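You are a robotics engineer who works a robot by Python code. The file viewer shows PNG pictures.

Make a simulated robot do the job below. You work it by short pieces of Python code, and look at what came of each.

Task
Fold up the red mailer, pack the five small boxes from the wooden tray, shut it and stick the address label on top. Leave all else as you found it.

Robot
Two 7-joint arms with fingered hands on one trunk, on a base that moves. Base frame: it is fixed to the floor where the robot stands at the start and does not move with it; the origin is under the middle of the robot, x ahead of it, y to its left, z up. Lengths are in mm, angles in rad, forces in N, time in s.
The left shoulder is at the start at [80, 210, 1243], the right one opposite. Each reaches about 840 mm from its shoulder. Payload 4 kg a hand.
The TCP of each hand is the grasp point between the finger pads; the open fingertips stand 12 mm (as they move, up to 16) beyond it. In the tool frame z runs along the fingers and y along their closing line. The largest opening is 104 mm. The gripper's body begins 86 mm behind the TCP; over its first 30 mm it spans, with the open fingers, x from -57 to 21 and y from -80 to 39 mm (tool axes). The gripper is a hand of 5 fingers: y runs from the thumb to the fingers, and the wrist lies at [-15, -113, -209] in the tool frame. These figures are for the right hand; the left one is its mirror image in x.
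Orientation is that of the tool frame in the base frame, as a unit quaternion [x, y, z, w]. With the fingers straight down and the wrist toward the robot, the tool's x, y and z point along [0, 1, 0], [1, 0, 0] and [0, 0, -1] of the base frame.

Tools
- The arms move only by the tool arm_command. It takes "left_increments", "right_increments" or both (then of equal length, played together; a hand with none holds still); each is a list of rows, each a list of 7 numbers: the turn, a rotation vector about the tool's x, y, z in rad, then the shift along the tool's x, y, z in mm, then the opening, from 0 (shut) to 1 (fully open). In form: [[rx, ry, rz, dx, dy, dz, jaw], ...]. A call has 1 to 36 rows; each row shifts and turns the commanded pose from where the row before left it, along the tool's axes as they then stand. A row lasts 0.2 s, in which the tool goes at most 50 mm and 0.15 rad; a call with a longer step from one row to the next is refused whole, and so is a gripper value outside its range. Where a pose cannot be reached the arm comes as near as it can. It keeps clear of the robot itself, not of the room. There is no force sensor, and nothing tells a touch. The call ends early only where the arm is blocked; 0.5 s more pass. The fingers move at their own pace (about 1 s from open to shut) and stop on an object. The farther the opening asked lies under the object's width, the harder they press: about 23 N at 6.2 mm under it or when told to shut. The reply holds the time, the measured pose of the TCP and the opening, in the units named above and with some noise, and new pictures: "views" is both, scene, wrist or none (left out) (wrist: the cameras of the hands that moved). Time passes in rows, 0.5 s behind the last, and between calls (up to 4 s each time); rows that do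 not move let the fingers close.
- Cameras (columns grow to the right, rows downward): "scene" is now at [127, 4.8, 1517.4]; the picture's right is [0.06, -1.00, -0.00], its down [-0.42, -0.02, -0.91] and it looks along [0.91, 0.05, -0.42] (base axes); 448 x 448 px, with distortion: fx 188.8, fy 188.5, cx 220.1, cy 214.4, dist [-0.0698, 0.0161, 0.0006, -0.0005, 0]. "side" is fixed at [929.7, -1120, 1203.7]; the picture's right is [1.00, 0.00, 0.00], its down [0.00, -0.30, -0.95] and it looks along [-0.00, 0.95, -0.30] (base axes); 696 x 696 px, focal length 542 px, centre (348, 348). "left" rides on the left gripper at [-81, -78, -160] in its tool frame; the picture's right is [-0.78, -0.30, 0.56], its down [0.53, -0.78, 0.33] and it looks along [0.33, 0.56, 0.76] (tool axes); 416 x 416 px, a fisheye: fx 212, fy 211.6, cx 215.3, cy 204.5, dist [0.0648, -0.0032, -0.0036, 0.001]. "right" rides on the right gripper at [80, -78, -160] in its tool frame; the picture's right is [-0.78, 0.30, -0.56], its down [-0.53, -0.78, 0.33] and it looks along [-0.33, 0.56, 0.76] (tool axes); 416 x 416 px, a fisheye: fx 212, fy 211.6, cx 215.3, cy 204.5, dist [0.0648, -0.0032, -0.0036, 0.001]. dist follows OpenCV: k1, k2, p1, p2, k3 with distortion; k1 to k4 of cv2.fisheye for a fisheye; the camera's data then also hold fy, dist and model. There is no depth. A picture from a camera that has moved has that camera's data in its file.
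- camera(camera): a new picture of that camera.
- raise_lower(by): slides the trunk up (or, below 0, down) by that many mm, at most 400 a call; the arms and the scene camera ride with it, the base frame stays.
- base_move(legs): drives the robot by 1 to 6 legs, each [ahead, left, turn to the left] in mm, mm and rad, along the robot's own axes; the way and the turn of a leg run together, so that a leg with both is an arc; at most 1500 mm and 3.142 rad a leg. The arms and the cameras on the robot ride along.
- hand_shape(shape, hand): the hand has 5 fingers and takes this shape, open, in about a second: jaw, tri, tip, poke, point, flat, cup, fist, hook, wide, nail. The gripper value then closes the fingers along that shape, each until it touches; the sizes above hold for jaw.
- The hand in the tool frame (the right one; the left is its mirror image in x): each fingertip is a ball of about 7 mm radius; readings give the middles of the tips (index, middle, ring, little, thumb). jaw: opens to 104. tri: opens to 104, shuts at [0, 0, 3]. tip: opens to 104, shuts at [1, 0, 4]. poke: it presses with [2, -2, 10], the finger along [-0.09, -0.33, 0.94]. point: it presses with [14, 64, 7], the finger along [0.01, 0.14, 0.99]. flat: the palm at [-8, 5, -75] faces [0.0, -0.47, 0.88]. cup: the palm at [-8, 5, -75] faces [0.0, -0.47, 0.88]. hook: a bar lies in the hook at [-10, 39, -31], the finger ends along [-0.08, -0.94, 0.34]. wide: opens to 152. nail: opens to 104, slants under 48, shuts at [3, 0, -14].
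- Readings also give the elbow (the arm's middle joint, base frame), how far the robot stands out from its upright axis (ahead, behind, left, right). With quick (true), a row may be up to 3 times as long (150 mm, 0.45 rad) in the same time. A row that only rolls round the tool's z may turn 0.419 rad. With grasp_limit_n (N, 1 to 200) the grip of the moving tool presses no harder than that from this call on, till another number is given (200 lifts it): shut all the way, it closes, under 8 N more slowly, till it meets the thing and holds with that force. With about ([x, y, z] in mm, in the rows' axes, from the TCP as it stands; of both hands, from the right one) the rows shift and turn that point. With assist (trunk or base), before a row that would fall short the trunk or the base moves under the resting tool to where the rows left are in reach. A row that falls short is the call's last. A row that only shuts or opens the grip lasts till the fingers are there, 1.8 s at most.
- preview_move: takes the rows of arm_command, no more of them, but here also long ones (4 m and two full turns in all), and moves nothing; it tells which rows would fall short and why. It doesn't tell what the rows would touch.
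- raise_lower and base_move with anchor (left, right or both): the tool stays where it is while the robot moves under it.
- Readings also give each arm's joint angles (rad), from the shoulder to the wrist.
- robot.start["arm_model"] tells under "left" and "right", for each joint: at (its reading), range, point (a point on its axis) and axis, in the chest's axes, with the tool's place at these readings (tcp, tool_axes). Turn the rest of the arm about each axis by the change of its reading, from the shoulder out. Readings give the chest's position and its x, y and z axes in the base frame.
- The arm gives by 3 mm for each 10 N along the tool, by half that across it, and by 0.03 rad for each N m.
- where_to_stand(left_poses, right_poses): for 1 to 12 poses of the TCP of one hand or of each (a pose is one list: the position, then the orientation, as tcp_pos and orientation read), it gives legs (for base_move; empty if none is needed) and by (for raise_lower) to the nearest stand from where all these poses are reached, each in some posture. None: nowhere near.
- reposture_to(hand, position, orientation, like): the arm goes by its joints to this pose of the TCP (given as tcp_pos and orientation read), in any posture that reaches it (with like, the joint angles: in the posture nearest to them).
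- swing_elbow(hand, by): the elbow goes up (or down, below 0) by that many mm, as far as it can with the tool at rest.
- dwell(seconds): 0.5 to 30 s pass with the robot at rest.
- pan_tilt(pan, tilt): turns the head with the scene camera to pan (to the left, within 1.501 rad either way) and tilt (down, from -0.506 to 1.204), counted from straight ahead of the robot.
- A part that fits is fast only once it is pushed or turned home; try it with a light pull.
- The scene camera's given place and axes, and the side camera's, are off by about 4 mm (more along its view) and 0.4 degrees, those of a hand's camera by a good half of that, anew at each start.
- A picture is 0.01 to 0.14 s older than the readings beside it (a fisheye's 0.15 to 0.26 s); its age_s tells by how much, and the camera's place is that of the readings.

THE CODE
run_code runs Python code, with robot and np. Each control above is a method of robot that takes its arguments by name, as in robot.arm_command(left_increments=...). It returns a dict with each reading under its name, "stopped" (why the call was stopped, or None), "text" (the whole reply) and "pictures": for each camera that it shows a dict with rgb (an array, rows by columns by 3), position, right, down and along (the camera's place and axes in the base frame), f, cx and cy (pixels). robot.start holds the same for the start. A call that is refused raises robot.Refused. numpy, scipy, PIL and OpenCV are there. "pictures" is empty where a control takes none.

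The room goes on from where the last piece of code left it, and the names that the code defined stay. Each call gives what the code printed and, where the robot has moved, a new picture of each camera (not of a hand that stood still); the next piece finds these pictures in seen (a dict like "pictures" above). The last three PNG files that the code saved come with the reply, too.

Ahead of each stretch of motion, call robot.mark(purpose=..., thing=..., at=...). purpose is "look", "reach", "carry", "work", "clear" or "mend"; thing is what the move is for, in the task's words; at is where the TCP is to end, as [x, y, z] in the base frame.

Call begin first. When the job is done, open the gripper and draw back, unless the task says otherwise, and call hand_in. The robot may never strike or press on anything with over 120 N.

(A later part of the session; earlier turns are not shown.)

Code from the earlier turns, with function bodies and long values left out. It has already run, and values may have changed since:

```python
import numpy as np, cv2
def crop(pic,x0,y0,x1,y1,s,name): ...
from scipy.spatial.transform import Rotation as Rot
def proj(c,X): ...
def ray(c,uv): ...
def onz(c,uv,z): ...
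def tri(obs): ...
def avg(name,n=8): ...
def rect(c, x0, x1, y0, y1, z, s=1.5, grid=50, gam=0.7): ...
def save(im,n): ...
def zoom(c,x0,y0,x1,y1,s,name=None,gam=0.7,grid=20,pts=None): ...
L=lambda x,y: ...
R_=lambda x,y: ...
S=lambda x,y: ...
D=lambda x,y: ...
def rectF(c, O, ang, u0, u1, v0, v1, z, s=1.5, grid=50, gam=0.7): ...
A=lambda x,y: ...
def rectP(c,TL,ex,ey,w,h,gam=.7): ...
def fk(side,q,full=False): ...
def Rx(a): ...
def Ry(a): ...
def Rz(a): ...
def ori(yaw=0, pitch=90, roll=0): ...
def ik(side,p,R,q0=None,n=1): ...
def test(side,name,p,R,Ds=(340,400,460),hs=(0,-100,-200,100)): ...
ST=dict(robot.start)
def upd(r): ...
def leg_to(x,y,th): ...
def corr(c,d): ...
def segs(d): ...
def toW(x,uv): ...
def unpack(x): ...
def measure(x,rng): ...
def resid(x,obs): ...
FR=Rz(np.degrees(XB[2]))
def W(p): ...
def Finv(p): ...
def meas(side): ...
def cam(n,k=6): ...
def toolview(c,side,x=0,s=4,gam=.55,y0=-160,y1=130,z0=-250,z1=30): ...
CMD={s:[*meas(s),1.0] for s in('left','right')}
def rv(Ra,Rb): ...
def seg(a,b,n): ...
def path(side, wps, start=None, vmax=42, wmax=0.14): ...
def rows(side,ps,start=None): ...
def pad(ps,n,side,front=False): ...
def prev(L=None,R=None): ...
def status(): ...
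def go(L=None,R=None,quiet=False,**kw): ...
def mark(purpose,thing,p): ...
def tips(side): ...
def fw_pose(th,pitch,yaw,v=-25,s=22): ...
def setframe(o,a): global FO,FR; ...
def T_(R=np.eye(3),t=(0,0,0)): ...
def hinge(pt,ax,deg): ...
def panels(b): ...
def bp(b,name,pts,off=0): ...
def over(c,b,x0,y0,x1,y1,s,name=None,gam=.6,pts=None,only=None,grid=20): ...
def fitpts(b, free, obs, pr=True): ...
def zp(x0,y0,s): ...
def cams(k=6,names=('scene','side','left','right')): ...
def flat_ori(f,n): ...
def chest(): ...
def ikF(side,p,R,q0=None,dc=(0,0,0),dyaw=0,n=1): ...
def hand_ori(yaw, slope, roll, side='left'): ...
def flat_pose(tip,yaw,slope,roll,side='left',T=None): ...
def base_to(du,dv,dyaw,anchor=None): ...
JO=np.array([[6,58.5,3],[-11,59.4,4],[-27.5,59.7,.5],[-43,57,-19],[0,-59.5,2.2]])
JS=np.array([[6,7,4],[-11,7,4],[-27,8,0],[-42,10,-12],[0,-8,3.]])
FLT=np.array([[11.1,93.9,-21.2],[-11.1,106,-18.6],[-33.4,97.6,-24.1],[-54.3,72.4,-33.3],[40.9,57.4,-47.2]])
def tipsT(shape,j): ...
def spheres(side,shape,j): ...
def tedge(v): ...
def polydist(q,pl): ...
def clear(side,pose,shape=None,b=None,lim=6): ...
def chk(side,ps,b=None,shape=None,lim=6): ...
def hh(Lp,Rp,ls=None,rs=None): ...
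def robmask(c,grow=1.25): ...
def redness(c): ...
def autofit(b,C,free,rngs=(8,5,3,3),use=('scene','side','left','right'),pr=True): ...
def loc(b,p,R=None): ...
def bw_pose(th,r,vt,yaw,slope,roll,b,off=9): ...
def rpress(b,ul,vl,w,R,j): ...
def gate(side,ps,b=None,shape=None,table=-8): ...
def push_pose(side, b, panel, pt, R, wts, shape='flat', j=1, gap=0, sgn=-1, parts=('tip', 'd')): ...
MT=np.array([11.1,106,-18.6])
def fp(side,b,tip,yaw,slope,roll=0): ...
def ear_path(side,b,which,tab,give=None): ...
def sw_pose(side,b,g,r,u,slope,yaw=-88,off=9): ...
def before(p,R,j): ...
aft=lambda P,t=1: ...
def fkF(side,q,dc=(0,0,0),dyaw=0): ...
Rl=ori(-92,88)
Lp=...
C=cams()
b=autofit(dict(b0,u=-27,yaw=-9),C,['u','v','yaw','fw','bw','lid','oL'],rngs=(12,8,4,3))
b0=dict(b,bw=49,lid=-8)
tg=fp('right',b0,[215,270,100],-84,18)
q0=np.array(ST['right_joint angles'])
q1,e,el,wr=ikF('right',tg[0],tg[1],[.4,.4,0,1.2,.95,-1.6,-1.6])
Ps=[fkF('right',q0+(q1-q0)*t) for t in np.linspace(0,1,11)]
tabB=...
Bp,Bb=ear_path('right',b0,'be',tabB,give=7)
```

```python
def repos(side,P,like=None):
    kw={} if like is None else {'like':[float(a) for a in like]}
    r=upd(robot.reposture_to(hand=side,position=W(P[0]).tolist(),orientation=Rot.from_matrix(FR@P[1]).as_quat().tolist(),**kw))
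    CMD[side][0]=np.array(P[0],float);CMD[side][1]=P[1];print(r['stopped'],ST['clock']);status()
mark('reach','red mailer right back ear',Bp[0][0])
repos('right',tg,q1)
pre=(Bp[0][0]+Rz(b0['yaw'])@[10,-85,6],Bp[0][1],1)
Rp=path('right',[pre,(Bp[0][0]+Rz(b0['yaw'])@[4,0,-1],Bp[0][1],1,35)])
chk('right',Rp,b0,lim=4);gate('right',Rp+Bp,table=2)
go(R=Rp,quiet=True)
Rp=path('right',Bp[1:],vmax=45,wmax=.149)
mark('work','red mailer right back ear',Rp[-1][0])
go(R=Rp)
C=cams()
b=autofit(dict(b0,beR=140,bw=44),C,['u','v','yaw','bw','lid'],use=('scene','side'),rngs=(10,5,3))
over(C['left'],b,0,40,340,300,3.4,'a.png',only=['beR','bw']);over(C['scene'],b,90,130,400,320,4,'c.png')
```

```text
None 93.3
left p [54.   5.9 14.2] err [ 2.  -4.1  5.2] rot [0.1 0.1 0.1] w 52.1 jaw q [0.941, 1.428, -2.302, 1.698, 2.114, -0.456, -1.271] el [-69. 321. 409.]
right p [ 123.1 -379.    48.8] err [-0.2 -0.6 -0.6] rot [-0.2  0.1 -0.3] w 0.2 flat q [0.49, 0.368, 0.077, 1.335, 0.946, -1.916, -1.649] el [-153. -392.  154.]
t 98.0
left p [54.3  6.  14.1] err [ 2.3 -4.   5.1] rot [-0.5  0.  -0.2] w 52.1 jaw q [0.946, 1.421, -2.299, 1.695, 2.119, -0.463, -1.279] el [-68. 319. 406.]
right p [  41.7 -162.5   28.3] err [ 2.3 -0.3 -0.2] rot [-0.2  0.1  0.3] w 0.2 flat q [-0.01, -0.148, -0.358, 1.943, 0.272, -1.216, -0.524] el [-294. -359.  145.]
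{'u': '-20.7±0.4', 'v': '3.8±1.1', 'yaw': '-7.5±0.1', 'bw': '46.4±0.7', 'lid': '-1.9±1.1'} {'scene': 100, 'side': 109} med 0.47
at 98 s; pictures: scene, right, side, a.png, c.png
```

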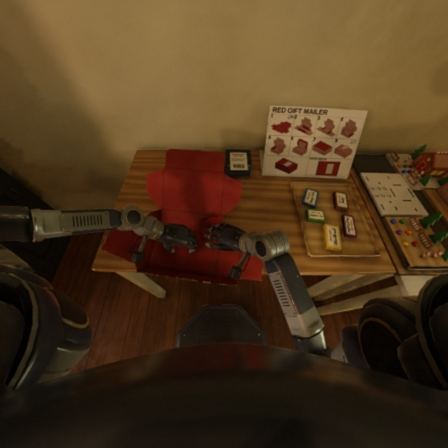

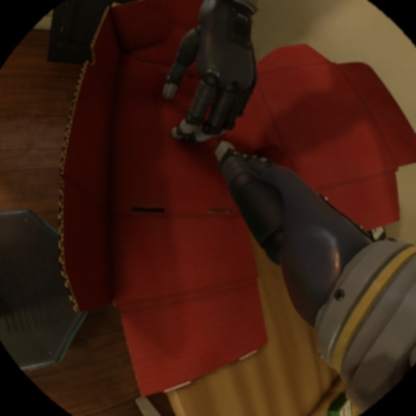

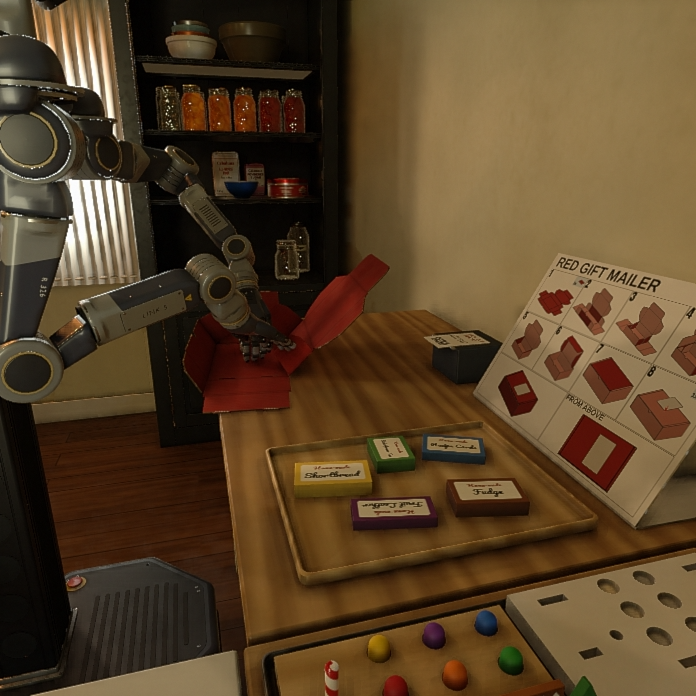

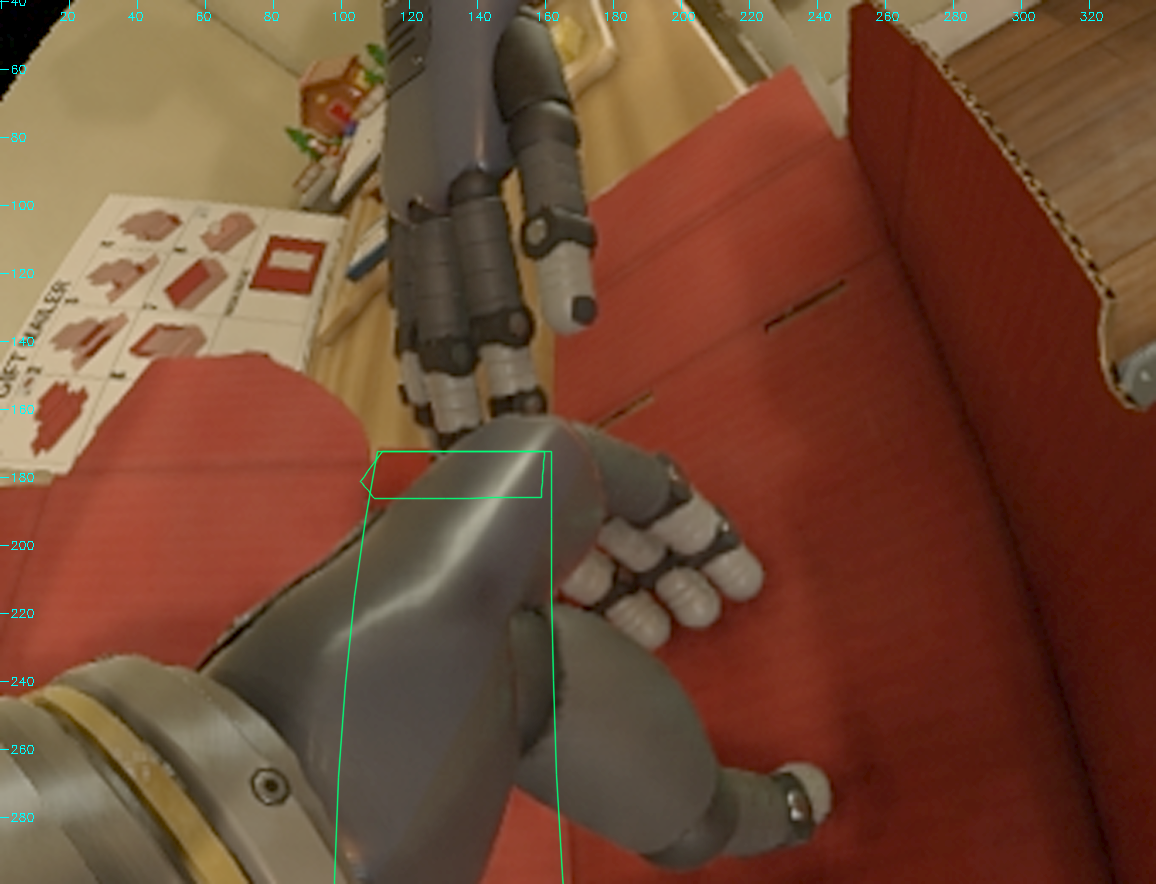

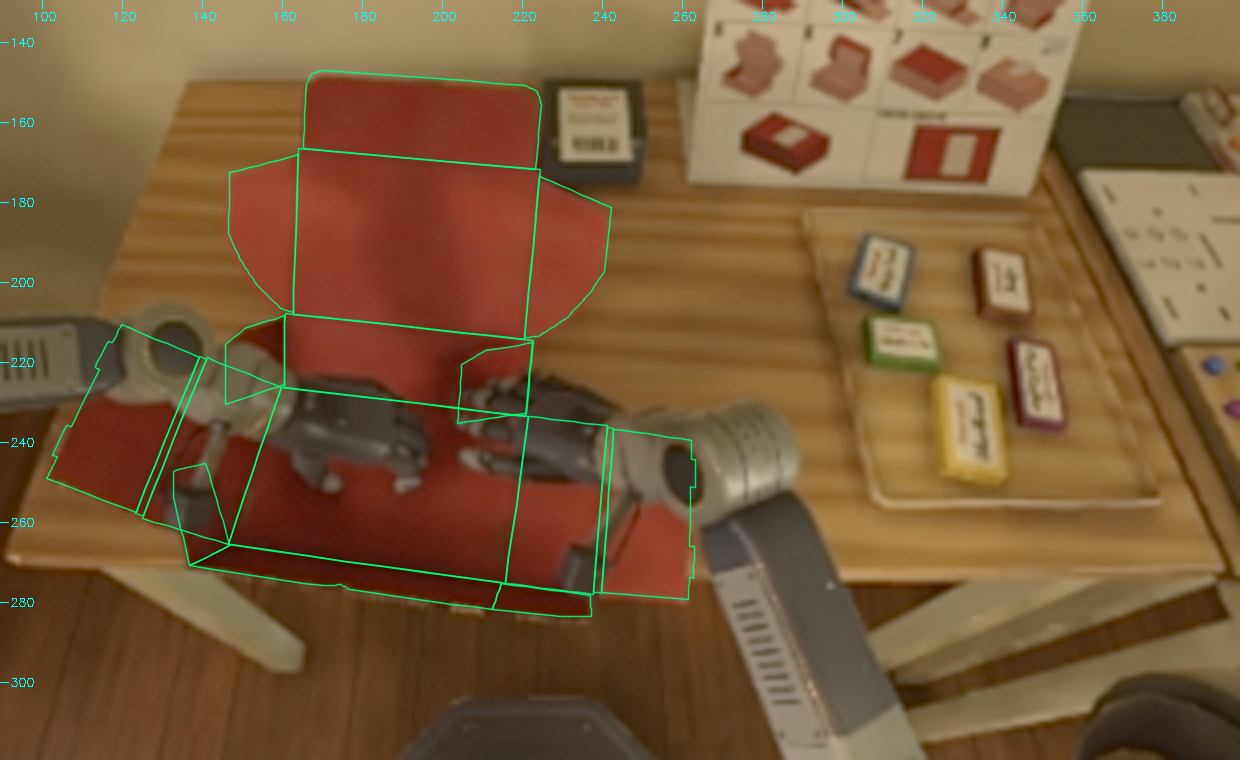

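```python
b0=dict(b,bw=48,lid=-7,beR=70,fw=60)
tabF=[(-7,-62,36,(0,1,2,0,0),36,56),(12,-63,36,(0,1,1,0,0),36,58),(32,-65,35,(0,1,0,0,0),36,58),(52,-68,34,(0,1,0,0,0),36,58),(72,-73,33,(0,1,0,0,0),36,58),(92,-79,33,(0,1,0,0,0),34,60),(110,-86,34,(1,1,0,0,0),30,58),(126,-93,35,(1,0,0,0,0),26,58),(141,-100,36,(1,0,0,0,0),23,58)]
Fp,Fb=ear_path('right',b0,'fe',tabF,give=5);chk('right',Fp,Fb,lim=5)
Rp=path('right',[fp('right',b0,[122,100,62],-62,33),fp('right',b0,[98,165,60],-64,33),fp('right',b0,[35,222,52],-64,34),fp('right',b0,[-52,218,36],-62,36),(Fp[0][0]+[-3,0,0],Fp[0][1],1)],vmax=45)
chk('right',Rp[2:],b0,lim=6);gate('right',Rp+Fp,table=2);hh([tuple(CMD['left'])],Fp);Fq=path('right',Fp[1:],start=Rp[-1],wmax=.149,vmax=45);prev(R=Rp+Fq)
```

```text
right 0 [-160. -233.   -1.] {'feR': ('f2d', 0)}
right 1 [-139. -246.   11.] {'feR': ('f2tip', 0)}
right 2 [-104. -255.   24.] {'feR': ('f2tip', -2)}
right 3 [ -84. -249.   30.] {'feR': ('f1tip', 1)}
right 4 [ -65. -239.   34.] {'feR': ('f1tip', 0)}
right 5 [ -47. -225.   37.] {'feR': ('f1tip', 1)}
right 6 [ -22. -210.   34.] {'feR': ('f1tip', 1)}
right 7 [   0. -190.   29.] {'feR': ('f1tip', 1)}
right 8 [   6. -175.   23.] {'feR': ('f0tip', 1)}
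hand-hand (28, 8, 'f0d', 'f2tip')
every row is in reach
right fingertips at the last pose, as now bent (base frame): [[661.0, -54.0, 844.0], [676.0, -34.0, 844.0], [701.0, -36.0, 847.0], [729.0, -47.0, 861.0], [646.0, -99.0, 870.0]]
at 98 s; pictures: scene, side
```

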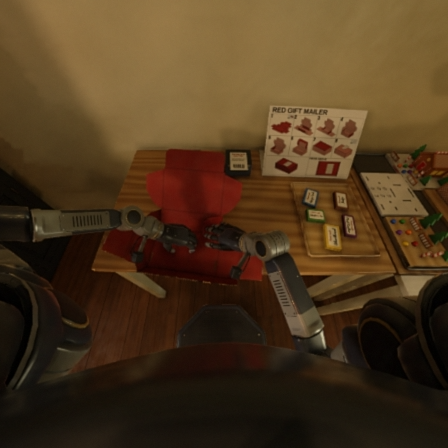

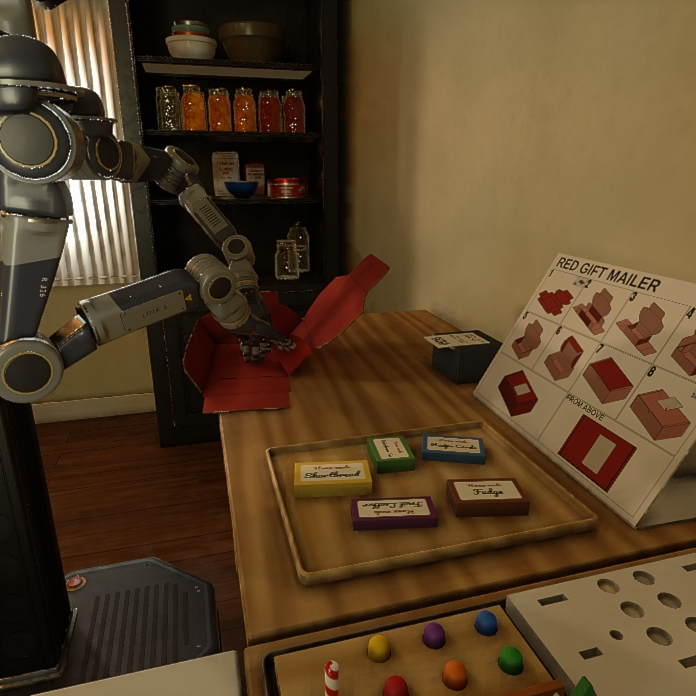

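```python
mark('work','red mailer right front ear',Fq[-1][0])
go(R=Rp+Fq)
C=cams()
b=autofit(dict(b0,feR=140,fw=56),C,['u','v','yaw','fw','bw','lid','beR'],use=('scene','side','right'),rngs=(10,5,3))
over(C['right'],b,0,0,416,416,2.6,'a.png');over(C['scene'],b,90,130,400,320,4,'c.png');over(C['side'],b,170,240,420,420,4.6,'b.png')
print(bp(b,'iR',[(5.5,-285),(5.5,-220)]).round())
```

```text
t 102.1
left p [54.6  5.3 14.6] err [ 2.6 -4.7  5.6] rot [-0.1  0.1  0.1] w 53.1 jaw q [0.939, 1.429, -2.3, 1.698, 2.117, -0.457, -1.269] el [-66. 321. 412.]
right p [   6.7 -173.9   21.1] err [ 0.2  1.1 -2.2] rot [ 0.1  0.1 -0.2] w 0.2 flat q [0.065, 0.002, -0.309, 1.812, 0.634, -1.649, -1.267] el [-252. -358.  143.]
{'u': '-24.1±0.6', 'v': '2.7±0.8', 'yaw': '-7.2±0.2', 'fw': '68.4±0.6', 'bw': '43.7±1.0', 'lid': '0.3±1.3', 'beR': '78.1±1.5'} {'scene': 124, 'side': 110, 'right': 84} med 0.63
[[ -54. -281.    2.]
 [ -46. -216.    2.]]
at 102 s; pictures: scene, right, side, a.png, c.png, b.png
```

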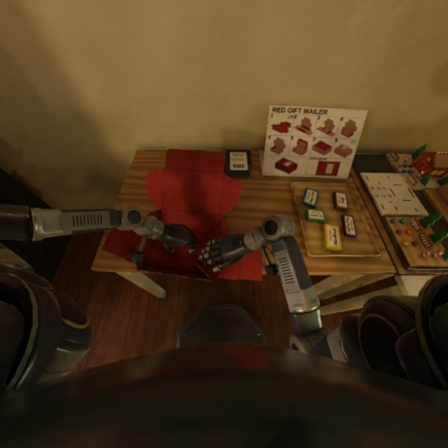

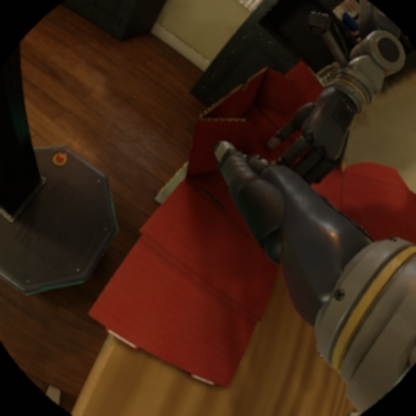

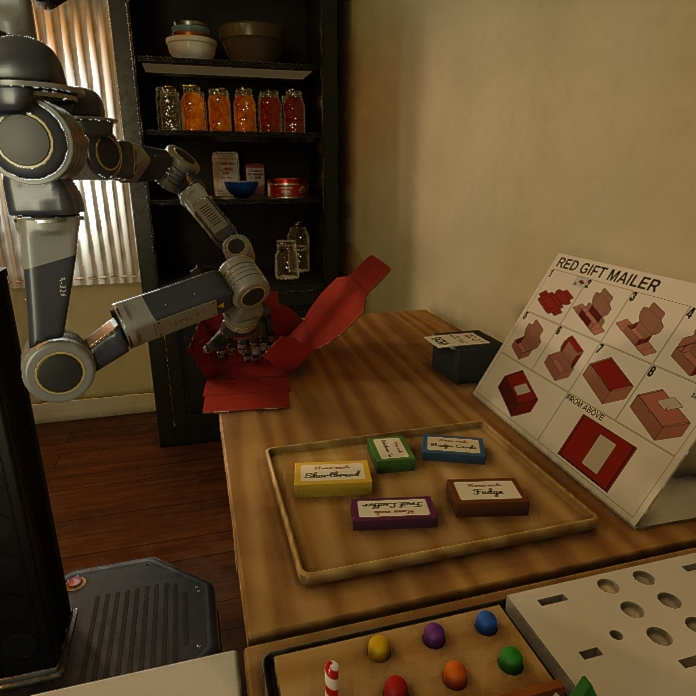

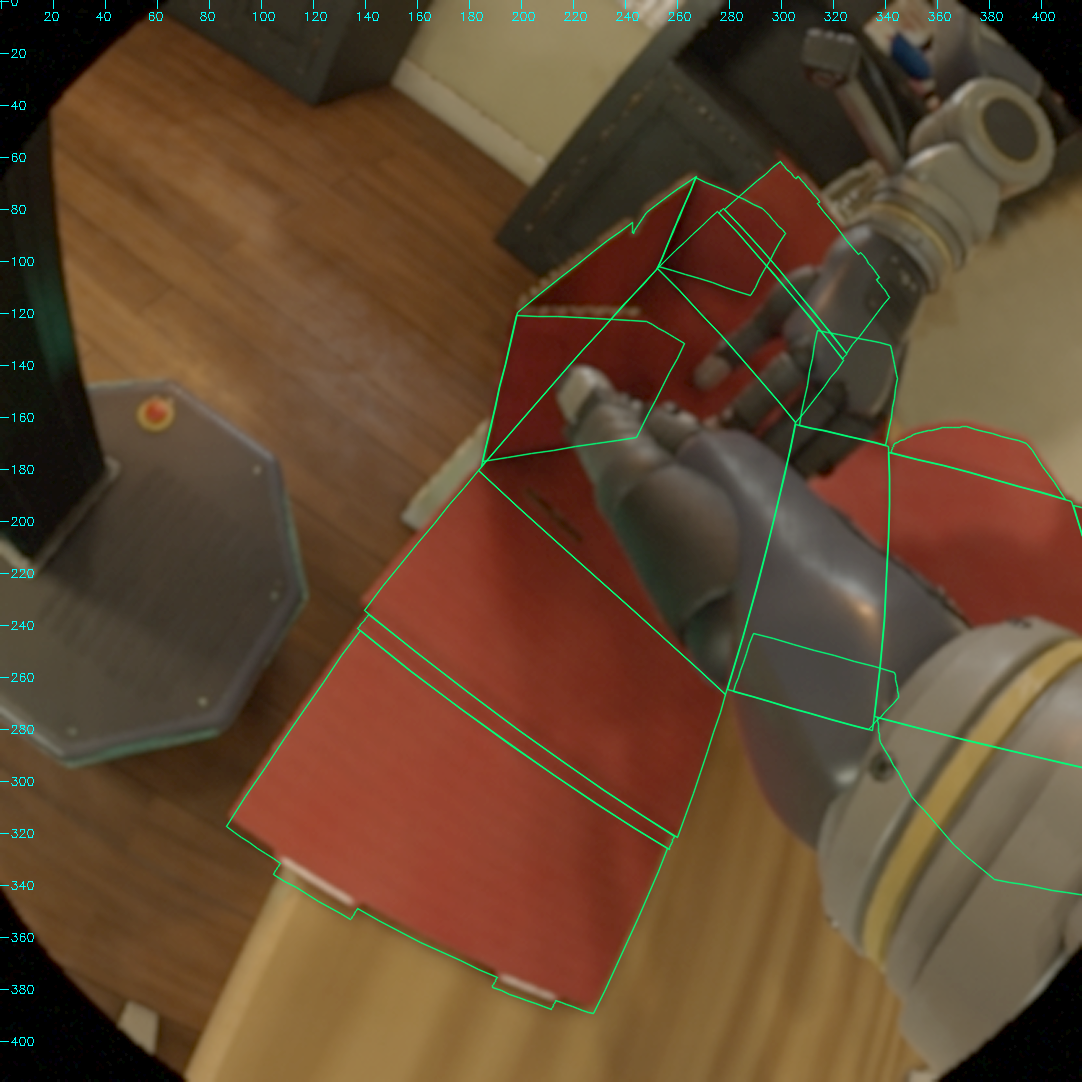

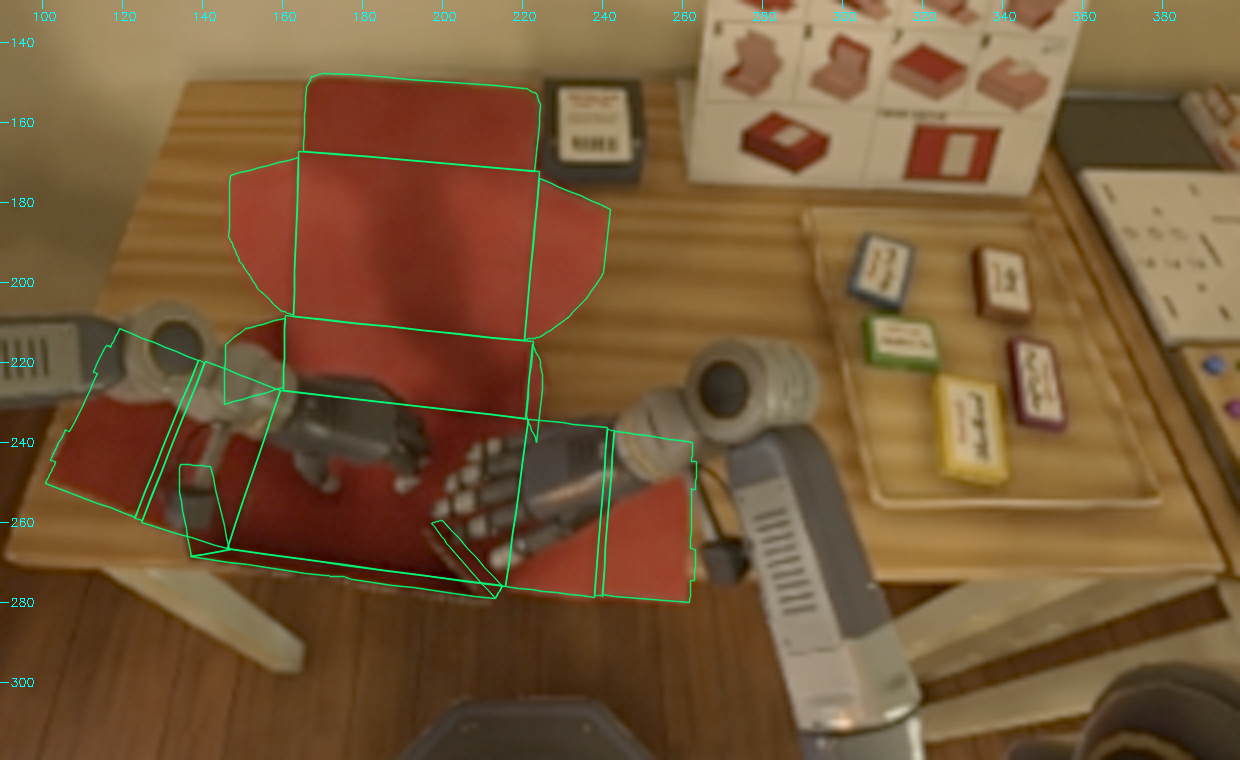

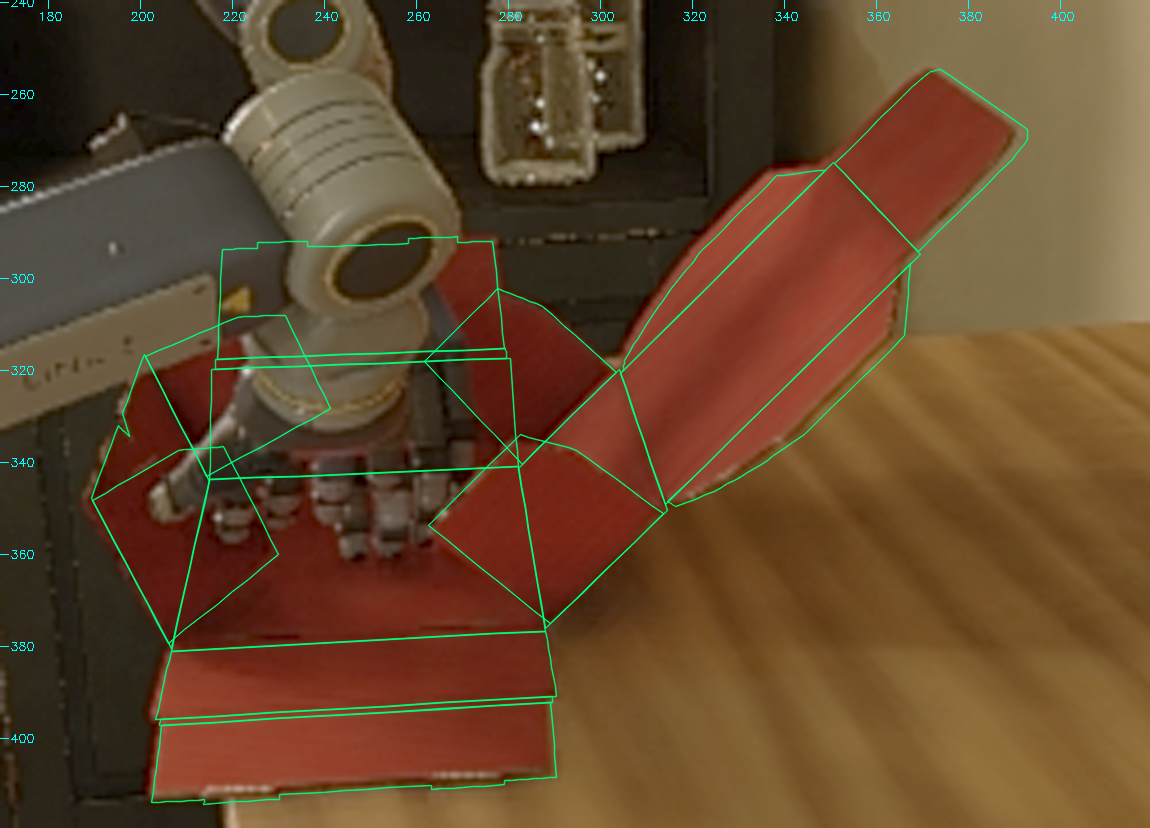

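```python
b0=dict(b,u=-23,v=3.5,yaw=-7.3,fw=63,bw=46,lid=-4,feR=70,beR=72)
Rp=path('right',[fp('right',b0,[56,128,60],-94,33),fp('right',b0,[42,195,58],-82,29),fp('right',b0,[-5,255,42],-64,24),fp('right',b0,[-24,256,-10],-55,19),fp('right',b0,[-10,250,-18],-55,18),fp('right',b0,[2,247,-17],-55,18)],vmax=44)
chk('right',Rp[1:],b0,lim=7)
arc=[sw_pose('right',b0,g,r,u,s,yaw=y) for g,r,u,s,y in[(3,121,3,18,-55),(13,121,9,18,-57),(24,120,26,18,-62),(36,119,44,19,-68),(48,118,58,20,-74),(60,117,68,21,-80),(71,116,74,22,-84),(81,115,78,24,-87),(90,113,78,25,-88),(97,112,78,26,-88)]]
chk('right',arc,None,lim=7);prev(R=Rp+arc);hh([tuple(CMD['left'])],arc)
P=Rp[-1];print((P[0]+FLT@P[1].T).round(1))
```

```text
right 0 [  -1. -235.   36.] {'feR': ('f0tip', -6)}
right 1 [ -22. -263.   31.] {'feR': ('f1tip', 4)}
right 9 [-125. -305.  -68.] {'TABLE': ('f2tip', 5), 'iR': ('f2d', 2)}
right 0 [-124. -305.  -52.] {'TABLE': ('f2tip', 4)}
every row is in reach
right fingertips at the last pose, as now bent (base frame): [[698.0, -98.0, 915.0], [718.0, -81.0, 916.0], [742.0, -88.0, 918.0], [767.0, -109.0, 928.0], [676.0, -143.0, 933.0]]
hand-hand (93, 9, 'f1p', 'f1tip')
[[ -77.1 -235.9  -18.3]
 [ -52.4 -241.8  -17. ]
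 [ -42.4 -263.9  -14.4]
 [ -45.  -297.8  -13.4]
 [-127.9 -247.5   -4.9]]
at 102 s; pictures: scene, side
```

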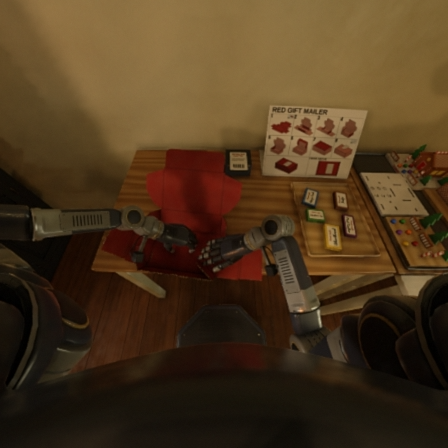

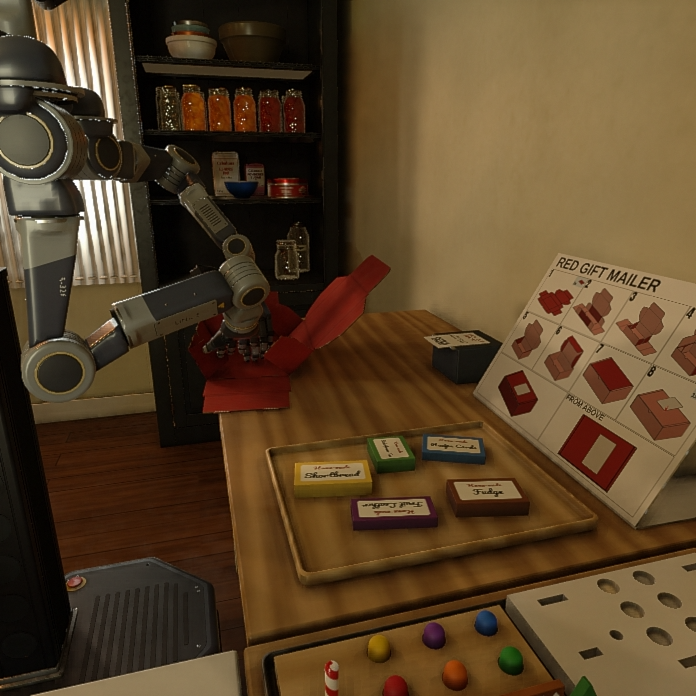

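```python
import inspect
status()
print(b0)
print([ (np.round(p[0],1), round(p[2],2)) for p in Rp])
print([ (np.round(p[0],1), round(p[2],2)) for p in arc])
C=cams()
over(C['scene'],b0,90,130,400,320,4,'a.png')
over(C['side'],b0,170,240,420,420,4.6,'b.png')
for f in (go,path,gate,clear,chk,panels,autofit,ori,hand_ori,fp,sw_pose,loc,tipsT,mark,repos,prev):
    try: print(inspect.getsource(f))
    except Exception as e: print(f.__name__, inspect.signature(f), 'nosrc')
```

```text
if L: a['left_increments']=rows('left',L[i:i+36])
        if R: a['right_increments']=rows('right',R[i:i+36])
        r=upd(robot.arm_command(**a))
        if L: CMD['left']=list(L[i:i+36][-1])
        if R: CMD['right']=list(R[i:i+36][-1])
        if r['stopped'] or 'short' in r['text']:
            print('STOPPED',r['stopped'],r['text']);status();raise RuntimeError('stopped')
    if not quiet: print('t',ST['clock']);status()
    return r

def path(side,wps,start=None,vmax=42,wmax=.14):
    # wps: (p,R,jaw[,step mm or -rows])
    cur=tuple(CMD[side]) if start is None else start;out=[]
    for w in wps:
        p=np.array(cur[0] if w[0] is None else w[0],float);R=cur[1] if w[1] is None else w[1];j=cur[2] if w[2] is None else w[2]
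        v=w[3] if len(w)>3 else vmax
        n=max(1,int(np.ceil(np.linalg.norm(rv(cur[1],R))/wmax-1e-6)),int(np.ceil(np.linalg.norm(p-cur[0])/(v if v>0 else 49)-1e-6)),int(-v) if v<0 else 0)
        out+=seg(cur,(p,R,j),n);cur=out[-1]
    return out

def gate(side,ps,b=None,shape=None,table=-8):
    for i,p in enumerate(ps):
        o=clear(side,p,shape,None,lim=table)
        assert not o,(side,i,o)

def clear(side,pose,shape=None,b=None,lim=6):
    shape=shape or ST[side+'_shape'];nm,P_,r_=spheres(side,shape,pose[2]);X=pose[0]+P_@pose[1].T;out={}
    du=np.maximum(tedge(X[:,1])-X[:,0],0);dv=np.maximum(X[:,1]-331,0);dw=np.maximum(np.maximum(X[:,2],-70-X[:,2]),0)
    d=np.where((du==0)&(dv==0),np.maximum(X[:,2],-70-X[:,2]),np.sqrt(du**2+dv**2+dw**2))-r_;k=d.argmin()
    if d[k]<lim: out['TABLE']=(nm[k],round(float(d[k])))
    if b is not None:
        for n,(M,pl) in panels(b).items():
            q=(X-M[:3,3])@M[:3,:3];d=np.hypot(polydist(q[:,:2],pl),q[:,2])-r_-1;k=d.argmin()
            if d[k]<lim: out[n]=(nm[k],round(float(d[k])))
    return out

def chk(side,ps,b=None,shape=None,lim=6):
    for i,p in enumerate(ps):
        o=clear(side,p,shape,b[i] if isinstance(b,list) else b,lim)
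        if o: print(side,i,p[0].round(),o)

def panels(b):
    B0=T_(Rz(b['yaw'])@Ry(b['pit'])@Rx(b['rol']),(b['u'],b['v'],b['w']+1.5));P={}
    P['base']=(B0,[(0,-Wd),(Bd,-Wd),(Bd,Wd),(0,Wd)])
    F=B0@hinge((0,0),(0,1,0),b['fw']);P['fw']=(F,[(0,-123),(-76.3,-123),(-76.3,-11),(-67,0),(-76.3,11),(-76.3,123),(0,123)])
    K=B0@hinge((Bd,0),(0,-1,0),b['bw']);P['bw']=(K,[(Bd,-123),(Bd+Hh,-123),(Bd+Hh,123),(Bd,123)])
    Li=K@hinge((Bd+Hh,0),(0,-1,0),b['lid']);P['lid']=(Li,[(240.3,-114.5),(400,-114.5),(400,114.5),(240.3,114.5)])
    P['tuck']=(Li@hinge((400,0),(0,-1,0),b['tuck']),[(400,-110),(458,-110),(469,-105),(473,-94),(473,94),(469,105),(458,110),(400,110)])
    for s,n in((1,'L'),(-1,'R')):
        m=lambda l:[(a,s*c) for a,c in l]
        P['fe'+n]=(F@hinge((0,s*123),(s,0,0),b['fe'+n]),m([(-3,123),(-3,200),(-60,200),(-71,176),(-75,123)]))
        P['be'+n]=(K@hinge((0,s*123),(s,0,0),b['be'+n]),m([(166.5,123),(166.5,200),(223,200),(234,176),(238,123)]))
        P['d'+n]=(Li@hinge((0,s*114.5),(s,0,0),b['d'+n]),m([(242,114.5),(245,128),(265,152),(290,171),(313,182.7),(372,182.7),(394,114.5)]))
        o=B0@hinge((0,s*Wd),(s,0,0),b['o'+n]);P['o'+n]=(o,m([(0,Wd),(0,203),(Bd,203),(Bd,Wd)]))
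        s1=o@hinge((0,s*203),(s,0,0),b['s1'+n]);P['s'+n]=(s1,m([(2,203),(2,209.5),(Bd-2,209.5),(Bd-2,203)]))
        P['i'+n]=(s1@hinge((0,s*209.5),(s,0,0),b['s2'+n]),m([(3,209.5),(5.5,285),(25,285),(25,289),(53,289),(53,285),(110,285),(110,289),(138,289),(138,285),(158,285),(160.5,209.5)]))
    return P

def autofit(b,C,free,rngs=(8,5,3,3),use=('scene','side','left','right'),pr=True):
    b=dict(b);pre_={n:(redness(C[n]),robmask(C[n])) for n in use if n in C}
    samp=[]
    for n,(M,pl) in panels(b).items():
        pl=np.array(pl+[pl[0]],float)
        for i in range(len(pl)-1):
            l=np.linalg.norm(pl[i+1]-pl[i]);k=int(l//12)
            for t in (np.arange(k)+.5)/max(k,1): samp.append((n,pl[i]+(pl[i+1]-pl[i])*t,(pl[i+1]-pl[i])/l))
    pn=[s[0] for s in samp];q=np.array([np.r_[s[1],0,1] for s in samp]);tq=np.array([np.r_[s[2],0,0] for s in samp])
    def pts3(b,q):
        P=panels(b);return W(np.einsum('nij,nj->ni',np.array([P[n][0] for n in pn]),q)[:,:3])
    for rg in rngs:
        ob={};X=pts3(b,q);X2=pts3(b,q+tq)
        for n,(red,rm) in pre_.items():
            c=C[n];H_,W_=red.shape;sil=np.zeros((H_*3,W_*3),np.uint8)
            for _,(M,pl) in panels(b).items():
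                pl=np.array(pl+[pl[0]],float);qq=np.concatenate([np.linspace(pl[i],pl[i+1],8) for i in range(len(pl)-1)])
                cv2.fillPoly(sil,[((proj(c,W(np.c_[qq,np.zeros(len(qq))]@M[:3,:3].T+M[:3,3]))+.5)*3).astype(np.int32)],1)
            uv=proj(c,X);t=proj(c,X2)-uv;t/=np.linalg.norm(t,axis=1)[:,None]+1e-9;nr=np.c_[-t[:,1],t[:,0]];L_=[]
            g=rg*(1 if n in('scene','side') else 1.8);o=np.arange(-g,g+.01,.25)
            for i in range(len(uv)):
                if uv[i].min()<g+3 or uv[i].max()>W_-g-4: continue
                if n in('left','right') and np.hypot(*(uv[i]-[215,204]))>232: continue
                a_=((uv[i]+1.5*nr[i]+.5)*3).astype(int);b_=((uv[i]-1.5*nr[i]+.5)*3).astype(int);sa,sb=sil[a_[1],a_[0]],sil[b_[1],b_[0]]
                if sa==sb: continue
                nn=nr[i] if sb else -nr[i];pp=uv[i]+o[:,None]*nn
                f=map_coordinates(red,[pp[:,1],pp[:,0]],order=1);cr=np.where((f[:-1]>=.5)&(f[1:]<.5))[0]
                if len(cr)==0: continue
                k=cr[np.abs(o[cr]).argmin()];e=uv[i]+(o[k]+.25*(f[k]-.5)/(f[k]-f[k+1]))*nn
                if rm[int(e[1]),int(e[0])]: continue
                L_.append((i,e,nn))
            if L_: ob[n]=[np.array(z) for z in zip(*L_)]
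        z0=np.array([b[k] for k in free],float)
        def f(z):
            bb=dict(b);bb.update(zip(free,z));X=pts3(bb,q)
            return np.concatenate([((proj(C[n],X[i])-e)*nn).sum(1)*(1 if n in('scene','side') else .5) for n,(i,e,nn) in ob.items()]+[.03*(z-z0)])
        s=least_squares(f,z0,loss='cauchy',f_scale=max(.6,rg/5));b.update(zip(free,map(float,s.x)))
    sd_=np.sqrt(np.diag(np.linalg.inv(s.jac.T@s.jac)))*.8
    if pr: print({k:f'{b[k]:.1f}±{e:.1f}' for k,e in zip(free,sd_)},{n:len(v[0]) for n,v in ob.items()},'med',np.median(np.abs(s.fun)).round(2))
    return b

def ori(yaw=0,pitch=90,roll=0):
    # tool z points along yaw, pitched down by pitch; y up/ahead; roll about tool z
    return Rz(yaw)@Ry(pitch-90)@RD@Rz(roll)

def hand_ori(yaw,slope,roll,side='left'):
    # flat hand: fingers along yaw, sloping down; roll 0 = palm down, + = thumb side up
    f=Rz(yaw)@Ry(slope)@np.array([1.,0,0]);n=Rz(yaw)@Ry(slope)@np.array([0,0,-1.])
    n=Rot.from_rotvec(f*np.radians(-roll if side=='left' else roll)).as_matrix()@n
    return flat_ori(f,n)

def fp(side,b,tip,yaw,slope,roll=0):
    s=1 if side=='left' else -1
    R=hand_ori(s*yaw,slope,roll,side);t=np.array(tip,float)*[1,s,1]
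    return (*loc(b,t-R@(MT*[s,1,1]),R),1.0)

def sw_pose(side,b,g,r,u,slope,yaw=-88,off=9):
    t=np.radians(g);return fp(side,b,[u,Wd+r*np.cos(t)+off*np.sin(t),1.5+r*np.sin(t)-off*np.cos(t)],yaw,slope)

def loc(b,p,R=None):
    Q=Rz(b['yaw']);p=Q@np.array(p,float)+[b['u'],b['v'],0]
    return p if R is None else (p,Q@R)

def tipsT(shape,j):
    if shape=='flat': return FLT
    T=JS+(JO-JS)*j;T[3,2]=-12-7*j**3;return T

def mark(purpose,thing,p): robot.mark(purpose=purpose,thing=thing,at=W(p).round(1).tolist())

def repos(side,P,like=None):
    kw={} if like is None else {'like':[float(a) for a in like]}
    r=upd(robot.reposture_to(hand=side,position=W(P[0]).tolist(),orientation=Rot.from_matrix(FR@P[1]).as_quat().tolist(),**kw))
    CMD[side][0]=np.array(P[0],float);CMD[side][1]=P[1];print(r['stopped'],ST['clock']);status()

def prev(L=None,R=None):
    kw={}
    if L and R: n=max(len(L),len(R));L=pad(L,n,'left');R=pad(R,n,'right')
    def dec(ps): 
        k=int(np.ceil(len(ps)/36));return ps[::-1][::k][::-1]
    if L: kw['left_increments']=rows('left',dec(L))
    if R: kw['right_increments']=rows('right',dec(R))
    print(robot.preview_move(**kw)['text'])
at 102 s; pictures: a.png, b.png
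```

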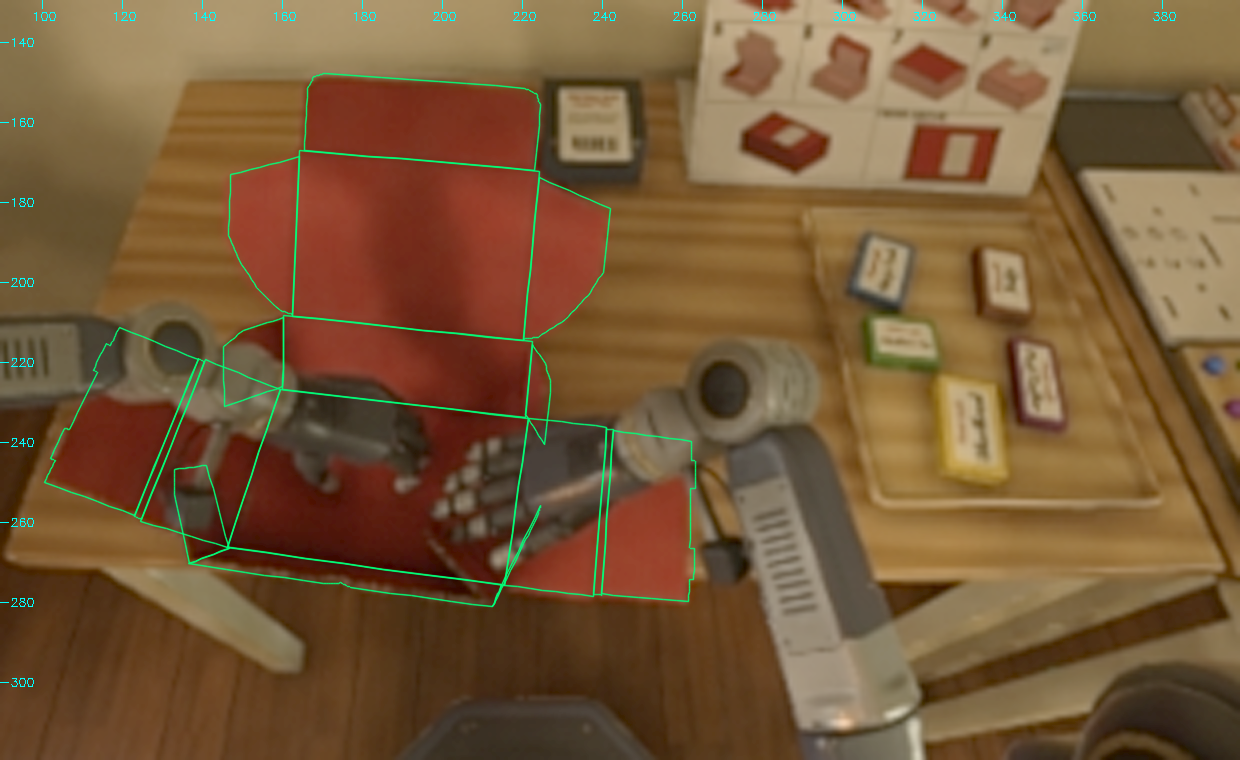

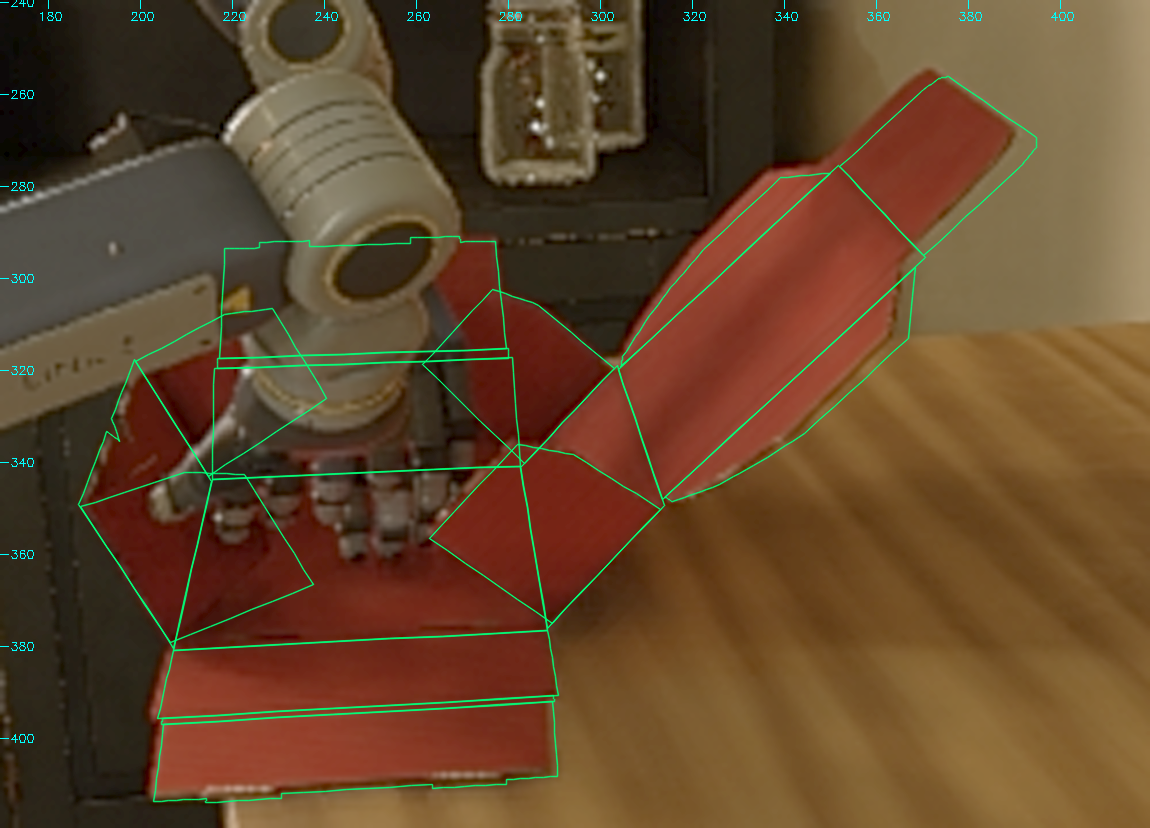

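```python
status()
print({k:round(v,1) for k,v in b0.items()})
for p in Rp+arc: print(np.round(p[0]), round(p[2],2), np.round(p[0]+p[1]@(MT*[-1,1,1])), np.round(p[1][:,2],2))
print(MT,FLT,JO,JS)
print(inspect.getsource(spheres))
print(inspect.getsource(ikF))
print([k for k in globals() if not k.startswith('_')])
import datetime
```

```text
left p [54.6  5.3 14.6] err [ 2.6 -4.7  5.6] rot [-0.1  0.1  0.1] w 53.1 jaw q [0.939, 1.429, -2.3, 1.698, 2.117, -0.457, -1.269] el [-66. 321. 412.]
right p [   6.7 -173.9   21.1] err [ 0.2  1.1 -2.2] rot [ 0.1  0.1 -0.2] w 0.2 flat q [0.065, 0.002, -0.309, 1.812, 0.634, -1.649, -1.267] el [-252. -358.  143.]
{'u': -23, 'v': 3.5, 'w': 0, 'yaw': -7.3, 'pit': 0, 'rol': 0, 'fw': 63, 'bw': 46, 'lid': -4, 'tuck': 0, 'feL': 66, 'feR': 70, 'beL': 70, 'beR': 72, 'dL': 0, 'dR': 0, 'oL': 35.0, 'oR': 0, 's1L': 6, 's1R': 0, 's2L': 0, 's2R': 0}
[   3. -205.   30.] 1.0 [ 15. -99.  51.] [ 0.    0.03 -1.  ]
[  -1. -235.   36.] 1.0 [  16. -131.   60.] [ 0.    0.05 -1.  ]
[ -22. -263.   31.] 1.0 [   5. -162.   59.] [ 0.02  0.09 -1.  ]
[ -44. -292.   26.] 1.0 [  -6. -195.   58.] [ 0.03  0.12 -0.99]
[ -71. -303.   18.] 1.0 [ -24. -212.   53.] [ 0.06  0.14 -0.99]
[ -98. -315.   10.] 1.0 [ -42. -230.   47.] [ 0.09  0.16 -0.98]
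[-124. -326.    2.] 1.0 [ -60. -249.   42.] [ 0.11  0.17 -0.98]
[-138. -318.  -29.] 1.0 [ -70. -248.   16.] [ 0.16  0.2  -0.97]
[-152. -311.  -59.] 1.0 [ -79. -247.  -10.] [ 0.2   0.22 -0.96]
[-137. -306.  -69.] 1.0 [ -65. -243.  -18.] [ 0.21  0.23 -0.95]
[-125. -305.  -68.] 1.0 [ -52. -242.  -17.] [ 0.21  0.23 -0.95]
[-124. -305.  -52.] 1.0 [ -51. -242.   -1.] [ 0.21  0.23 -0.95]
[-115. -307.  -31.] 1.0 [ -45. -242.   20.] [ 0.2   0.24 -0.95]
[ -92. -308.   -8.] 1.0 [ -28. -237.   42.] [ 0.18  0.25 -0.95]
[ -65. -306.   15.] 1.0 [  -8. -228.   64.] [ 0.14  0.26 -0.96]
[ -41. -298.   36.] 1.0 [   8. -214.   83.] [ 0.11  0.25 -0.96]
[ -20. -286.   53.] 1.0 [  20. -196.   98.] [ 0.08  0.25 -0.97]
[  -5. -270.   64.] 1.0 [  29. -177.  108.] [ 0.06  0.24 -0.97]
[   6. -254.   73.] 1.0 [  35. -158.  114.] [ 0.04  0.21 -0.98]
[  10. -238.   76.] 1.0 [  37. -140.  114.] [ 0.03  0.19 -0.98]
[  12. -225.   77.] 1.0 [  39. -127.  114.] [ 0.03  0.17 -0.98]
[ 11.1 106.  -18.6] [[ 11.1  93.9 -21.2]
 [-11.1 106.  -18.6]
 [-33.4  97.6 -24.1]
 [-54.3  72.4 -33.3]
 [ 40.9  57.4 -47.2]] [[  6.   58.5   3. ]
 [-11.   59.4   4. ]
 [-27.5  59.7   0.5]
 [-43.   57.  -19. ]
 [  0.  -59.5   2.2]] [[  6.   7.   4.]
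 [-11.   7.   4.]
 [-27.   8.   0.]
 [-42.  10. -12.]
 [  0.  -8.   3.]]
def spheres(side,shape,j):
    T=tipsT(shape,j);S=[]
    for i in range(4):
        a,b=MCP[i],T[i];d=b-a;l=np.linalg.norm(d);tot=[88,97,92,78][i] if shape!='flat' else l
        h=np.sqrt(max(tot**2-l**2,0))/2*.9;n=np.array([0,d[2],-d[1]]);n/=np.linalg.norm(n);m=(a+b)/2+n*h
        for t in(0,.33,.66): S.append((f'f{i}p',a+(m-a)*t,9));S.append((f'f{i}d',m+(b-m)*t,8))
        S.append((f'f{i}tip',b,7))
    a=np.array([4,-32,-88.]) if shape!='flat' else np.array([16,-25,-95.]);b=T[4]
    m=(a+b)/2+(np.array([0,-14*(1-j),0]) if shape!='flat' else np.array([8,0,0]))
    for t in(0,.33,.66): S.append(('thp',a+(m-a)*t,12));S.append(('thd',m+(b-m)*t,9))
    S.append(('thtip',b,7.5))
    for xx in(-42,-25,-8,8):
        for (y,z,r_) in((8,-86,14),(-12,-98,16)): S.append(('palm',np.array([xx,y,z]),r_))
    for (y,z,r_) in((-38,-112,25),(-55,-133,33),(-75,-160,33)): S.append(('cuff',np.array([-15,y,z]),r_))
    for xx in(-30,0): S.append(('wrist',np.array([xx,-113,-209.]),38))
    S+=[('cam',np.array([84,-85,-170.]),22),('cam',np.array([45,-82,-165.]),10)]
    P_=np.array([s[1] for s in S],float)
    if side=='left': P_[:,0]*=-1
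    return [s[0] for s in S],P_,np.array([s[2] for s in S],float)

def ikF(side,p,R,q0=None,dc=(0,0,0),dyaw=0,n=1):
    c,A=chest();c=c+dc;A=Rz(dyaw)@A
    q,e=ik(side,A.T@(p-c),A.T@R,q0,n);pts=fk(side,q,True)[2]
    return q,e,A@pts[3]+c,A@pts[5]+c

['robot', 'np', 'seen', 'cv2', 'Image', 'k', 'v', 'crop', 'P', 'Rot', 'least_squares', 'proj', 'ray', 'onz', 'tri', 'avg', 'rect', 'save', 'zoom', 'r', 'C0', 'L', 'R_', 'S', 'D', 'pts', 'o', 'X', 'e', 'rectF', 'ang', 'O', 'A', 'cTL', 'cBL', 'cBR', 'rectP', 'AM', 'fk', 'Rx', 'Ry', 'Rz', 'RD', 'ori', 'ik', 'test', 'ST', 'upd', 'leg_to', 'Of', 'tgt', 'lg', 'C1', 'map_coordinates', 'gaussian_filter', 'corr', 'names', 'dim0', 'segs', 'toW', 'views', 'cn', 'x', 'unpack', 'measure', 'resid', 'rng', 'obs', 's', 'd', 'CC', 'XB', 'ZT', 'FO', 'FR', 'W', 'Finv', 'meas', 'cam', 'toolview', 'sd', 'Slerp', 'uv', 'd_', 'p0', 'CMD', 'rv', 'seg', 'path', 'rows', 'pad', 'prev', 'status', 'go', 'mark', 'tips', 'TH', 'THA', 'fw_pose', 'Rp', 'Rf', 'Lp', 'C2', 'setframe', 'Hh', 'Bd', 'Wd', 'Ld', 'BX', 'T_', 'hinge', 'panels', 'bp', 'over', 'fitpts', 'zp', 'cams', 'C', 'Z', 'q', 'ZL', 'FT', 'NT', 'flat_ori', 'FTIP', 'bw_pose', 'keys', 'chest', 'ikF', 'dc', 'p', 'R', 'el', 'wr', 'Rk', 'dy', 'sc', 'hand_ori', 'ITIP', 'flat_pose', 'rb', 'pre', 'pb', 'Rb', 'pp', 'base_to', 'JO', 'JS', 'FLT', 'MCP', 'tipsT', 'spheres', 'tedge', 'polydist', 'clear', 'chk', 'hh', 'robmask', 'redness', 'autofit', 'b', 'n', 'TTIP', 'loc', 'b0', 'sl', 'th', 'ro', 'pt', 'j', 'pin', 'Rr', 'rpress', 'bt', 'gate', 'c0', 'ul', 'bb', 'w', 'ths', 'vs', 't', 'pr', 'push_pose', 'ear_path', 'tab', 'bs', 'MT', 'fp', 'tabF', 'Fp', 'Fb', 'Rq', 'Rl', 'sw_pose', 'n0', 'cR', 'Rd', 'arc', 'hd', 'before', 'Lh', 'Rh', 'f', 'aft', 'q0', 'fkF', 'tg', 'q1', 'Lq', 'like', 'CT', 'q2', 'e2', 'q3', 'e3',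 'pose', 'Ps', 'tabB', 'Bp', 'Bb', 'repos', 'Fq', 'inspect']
at 102 s; pictures: none, as the robot has not moved
```

```python
mark('reach','red mailer right side wall',Rp[-1][0])
go(R=Rp)
C=cams()
b=autofit(b0,C,['u','v','yaw','fw','bw','feR','beR'],use=('scene','side'))
over(C['scene'],b,90,130,400,320,4,'a.png')
over(C['side'],b,170,240,420,440,4.6,'b.png')
print(tips('right').round())
```

```text
t 105.4
left p [54.6  5.8 14.5] err [ 2.6 -4.2  5.5] rot [-0.2 -0.  -0.2] w 51.7 jaw q [0.942, 1.422, -2.299, 1.693, 2.117, -0.459, -1.274] el [-68. 318. 411.]
right p [-121.9 -305.5  -68.4] err [ 2.6 -1.  -0.8] rot [0.3 0.  0.1] w 96.2 flat q [0.246, -0.761, 0.326, 1.735, 1.335, -1.18, -1.988] el [-445. -292.  236.]
{'u': '-22.0±0.6', 'v': '7.4±0.8', 'yaw': '-8.2±0.1', 'fw': '63.6±0.7', 'bw': '47.5±0.3', 'feR': '82.9±17.3', 'beR': '75.4±1.6'} {'scene': 139, 'side': 143} med 0.7
[[ -74. -236.  -16.]
 [ -50. -241.  -15.]
 [ -39. -264.  -16.]
 [ -39. -297.   -9.]
 [-125. -251.   -7.]]
at 105 s; pictures: scene, right, side, a.png, b.png
```

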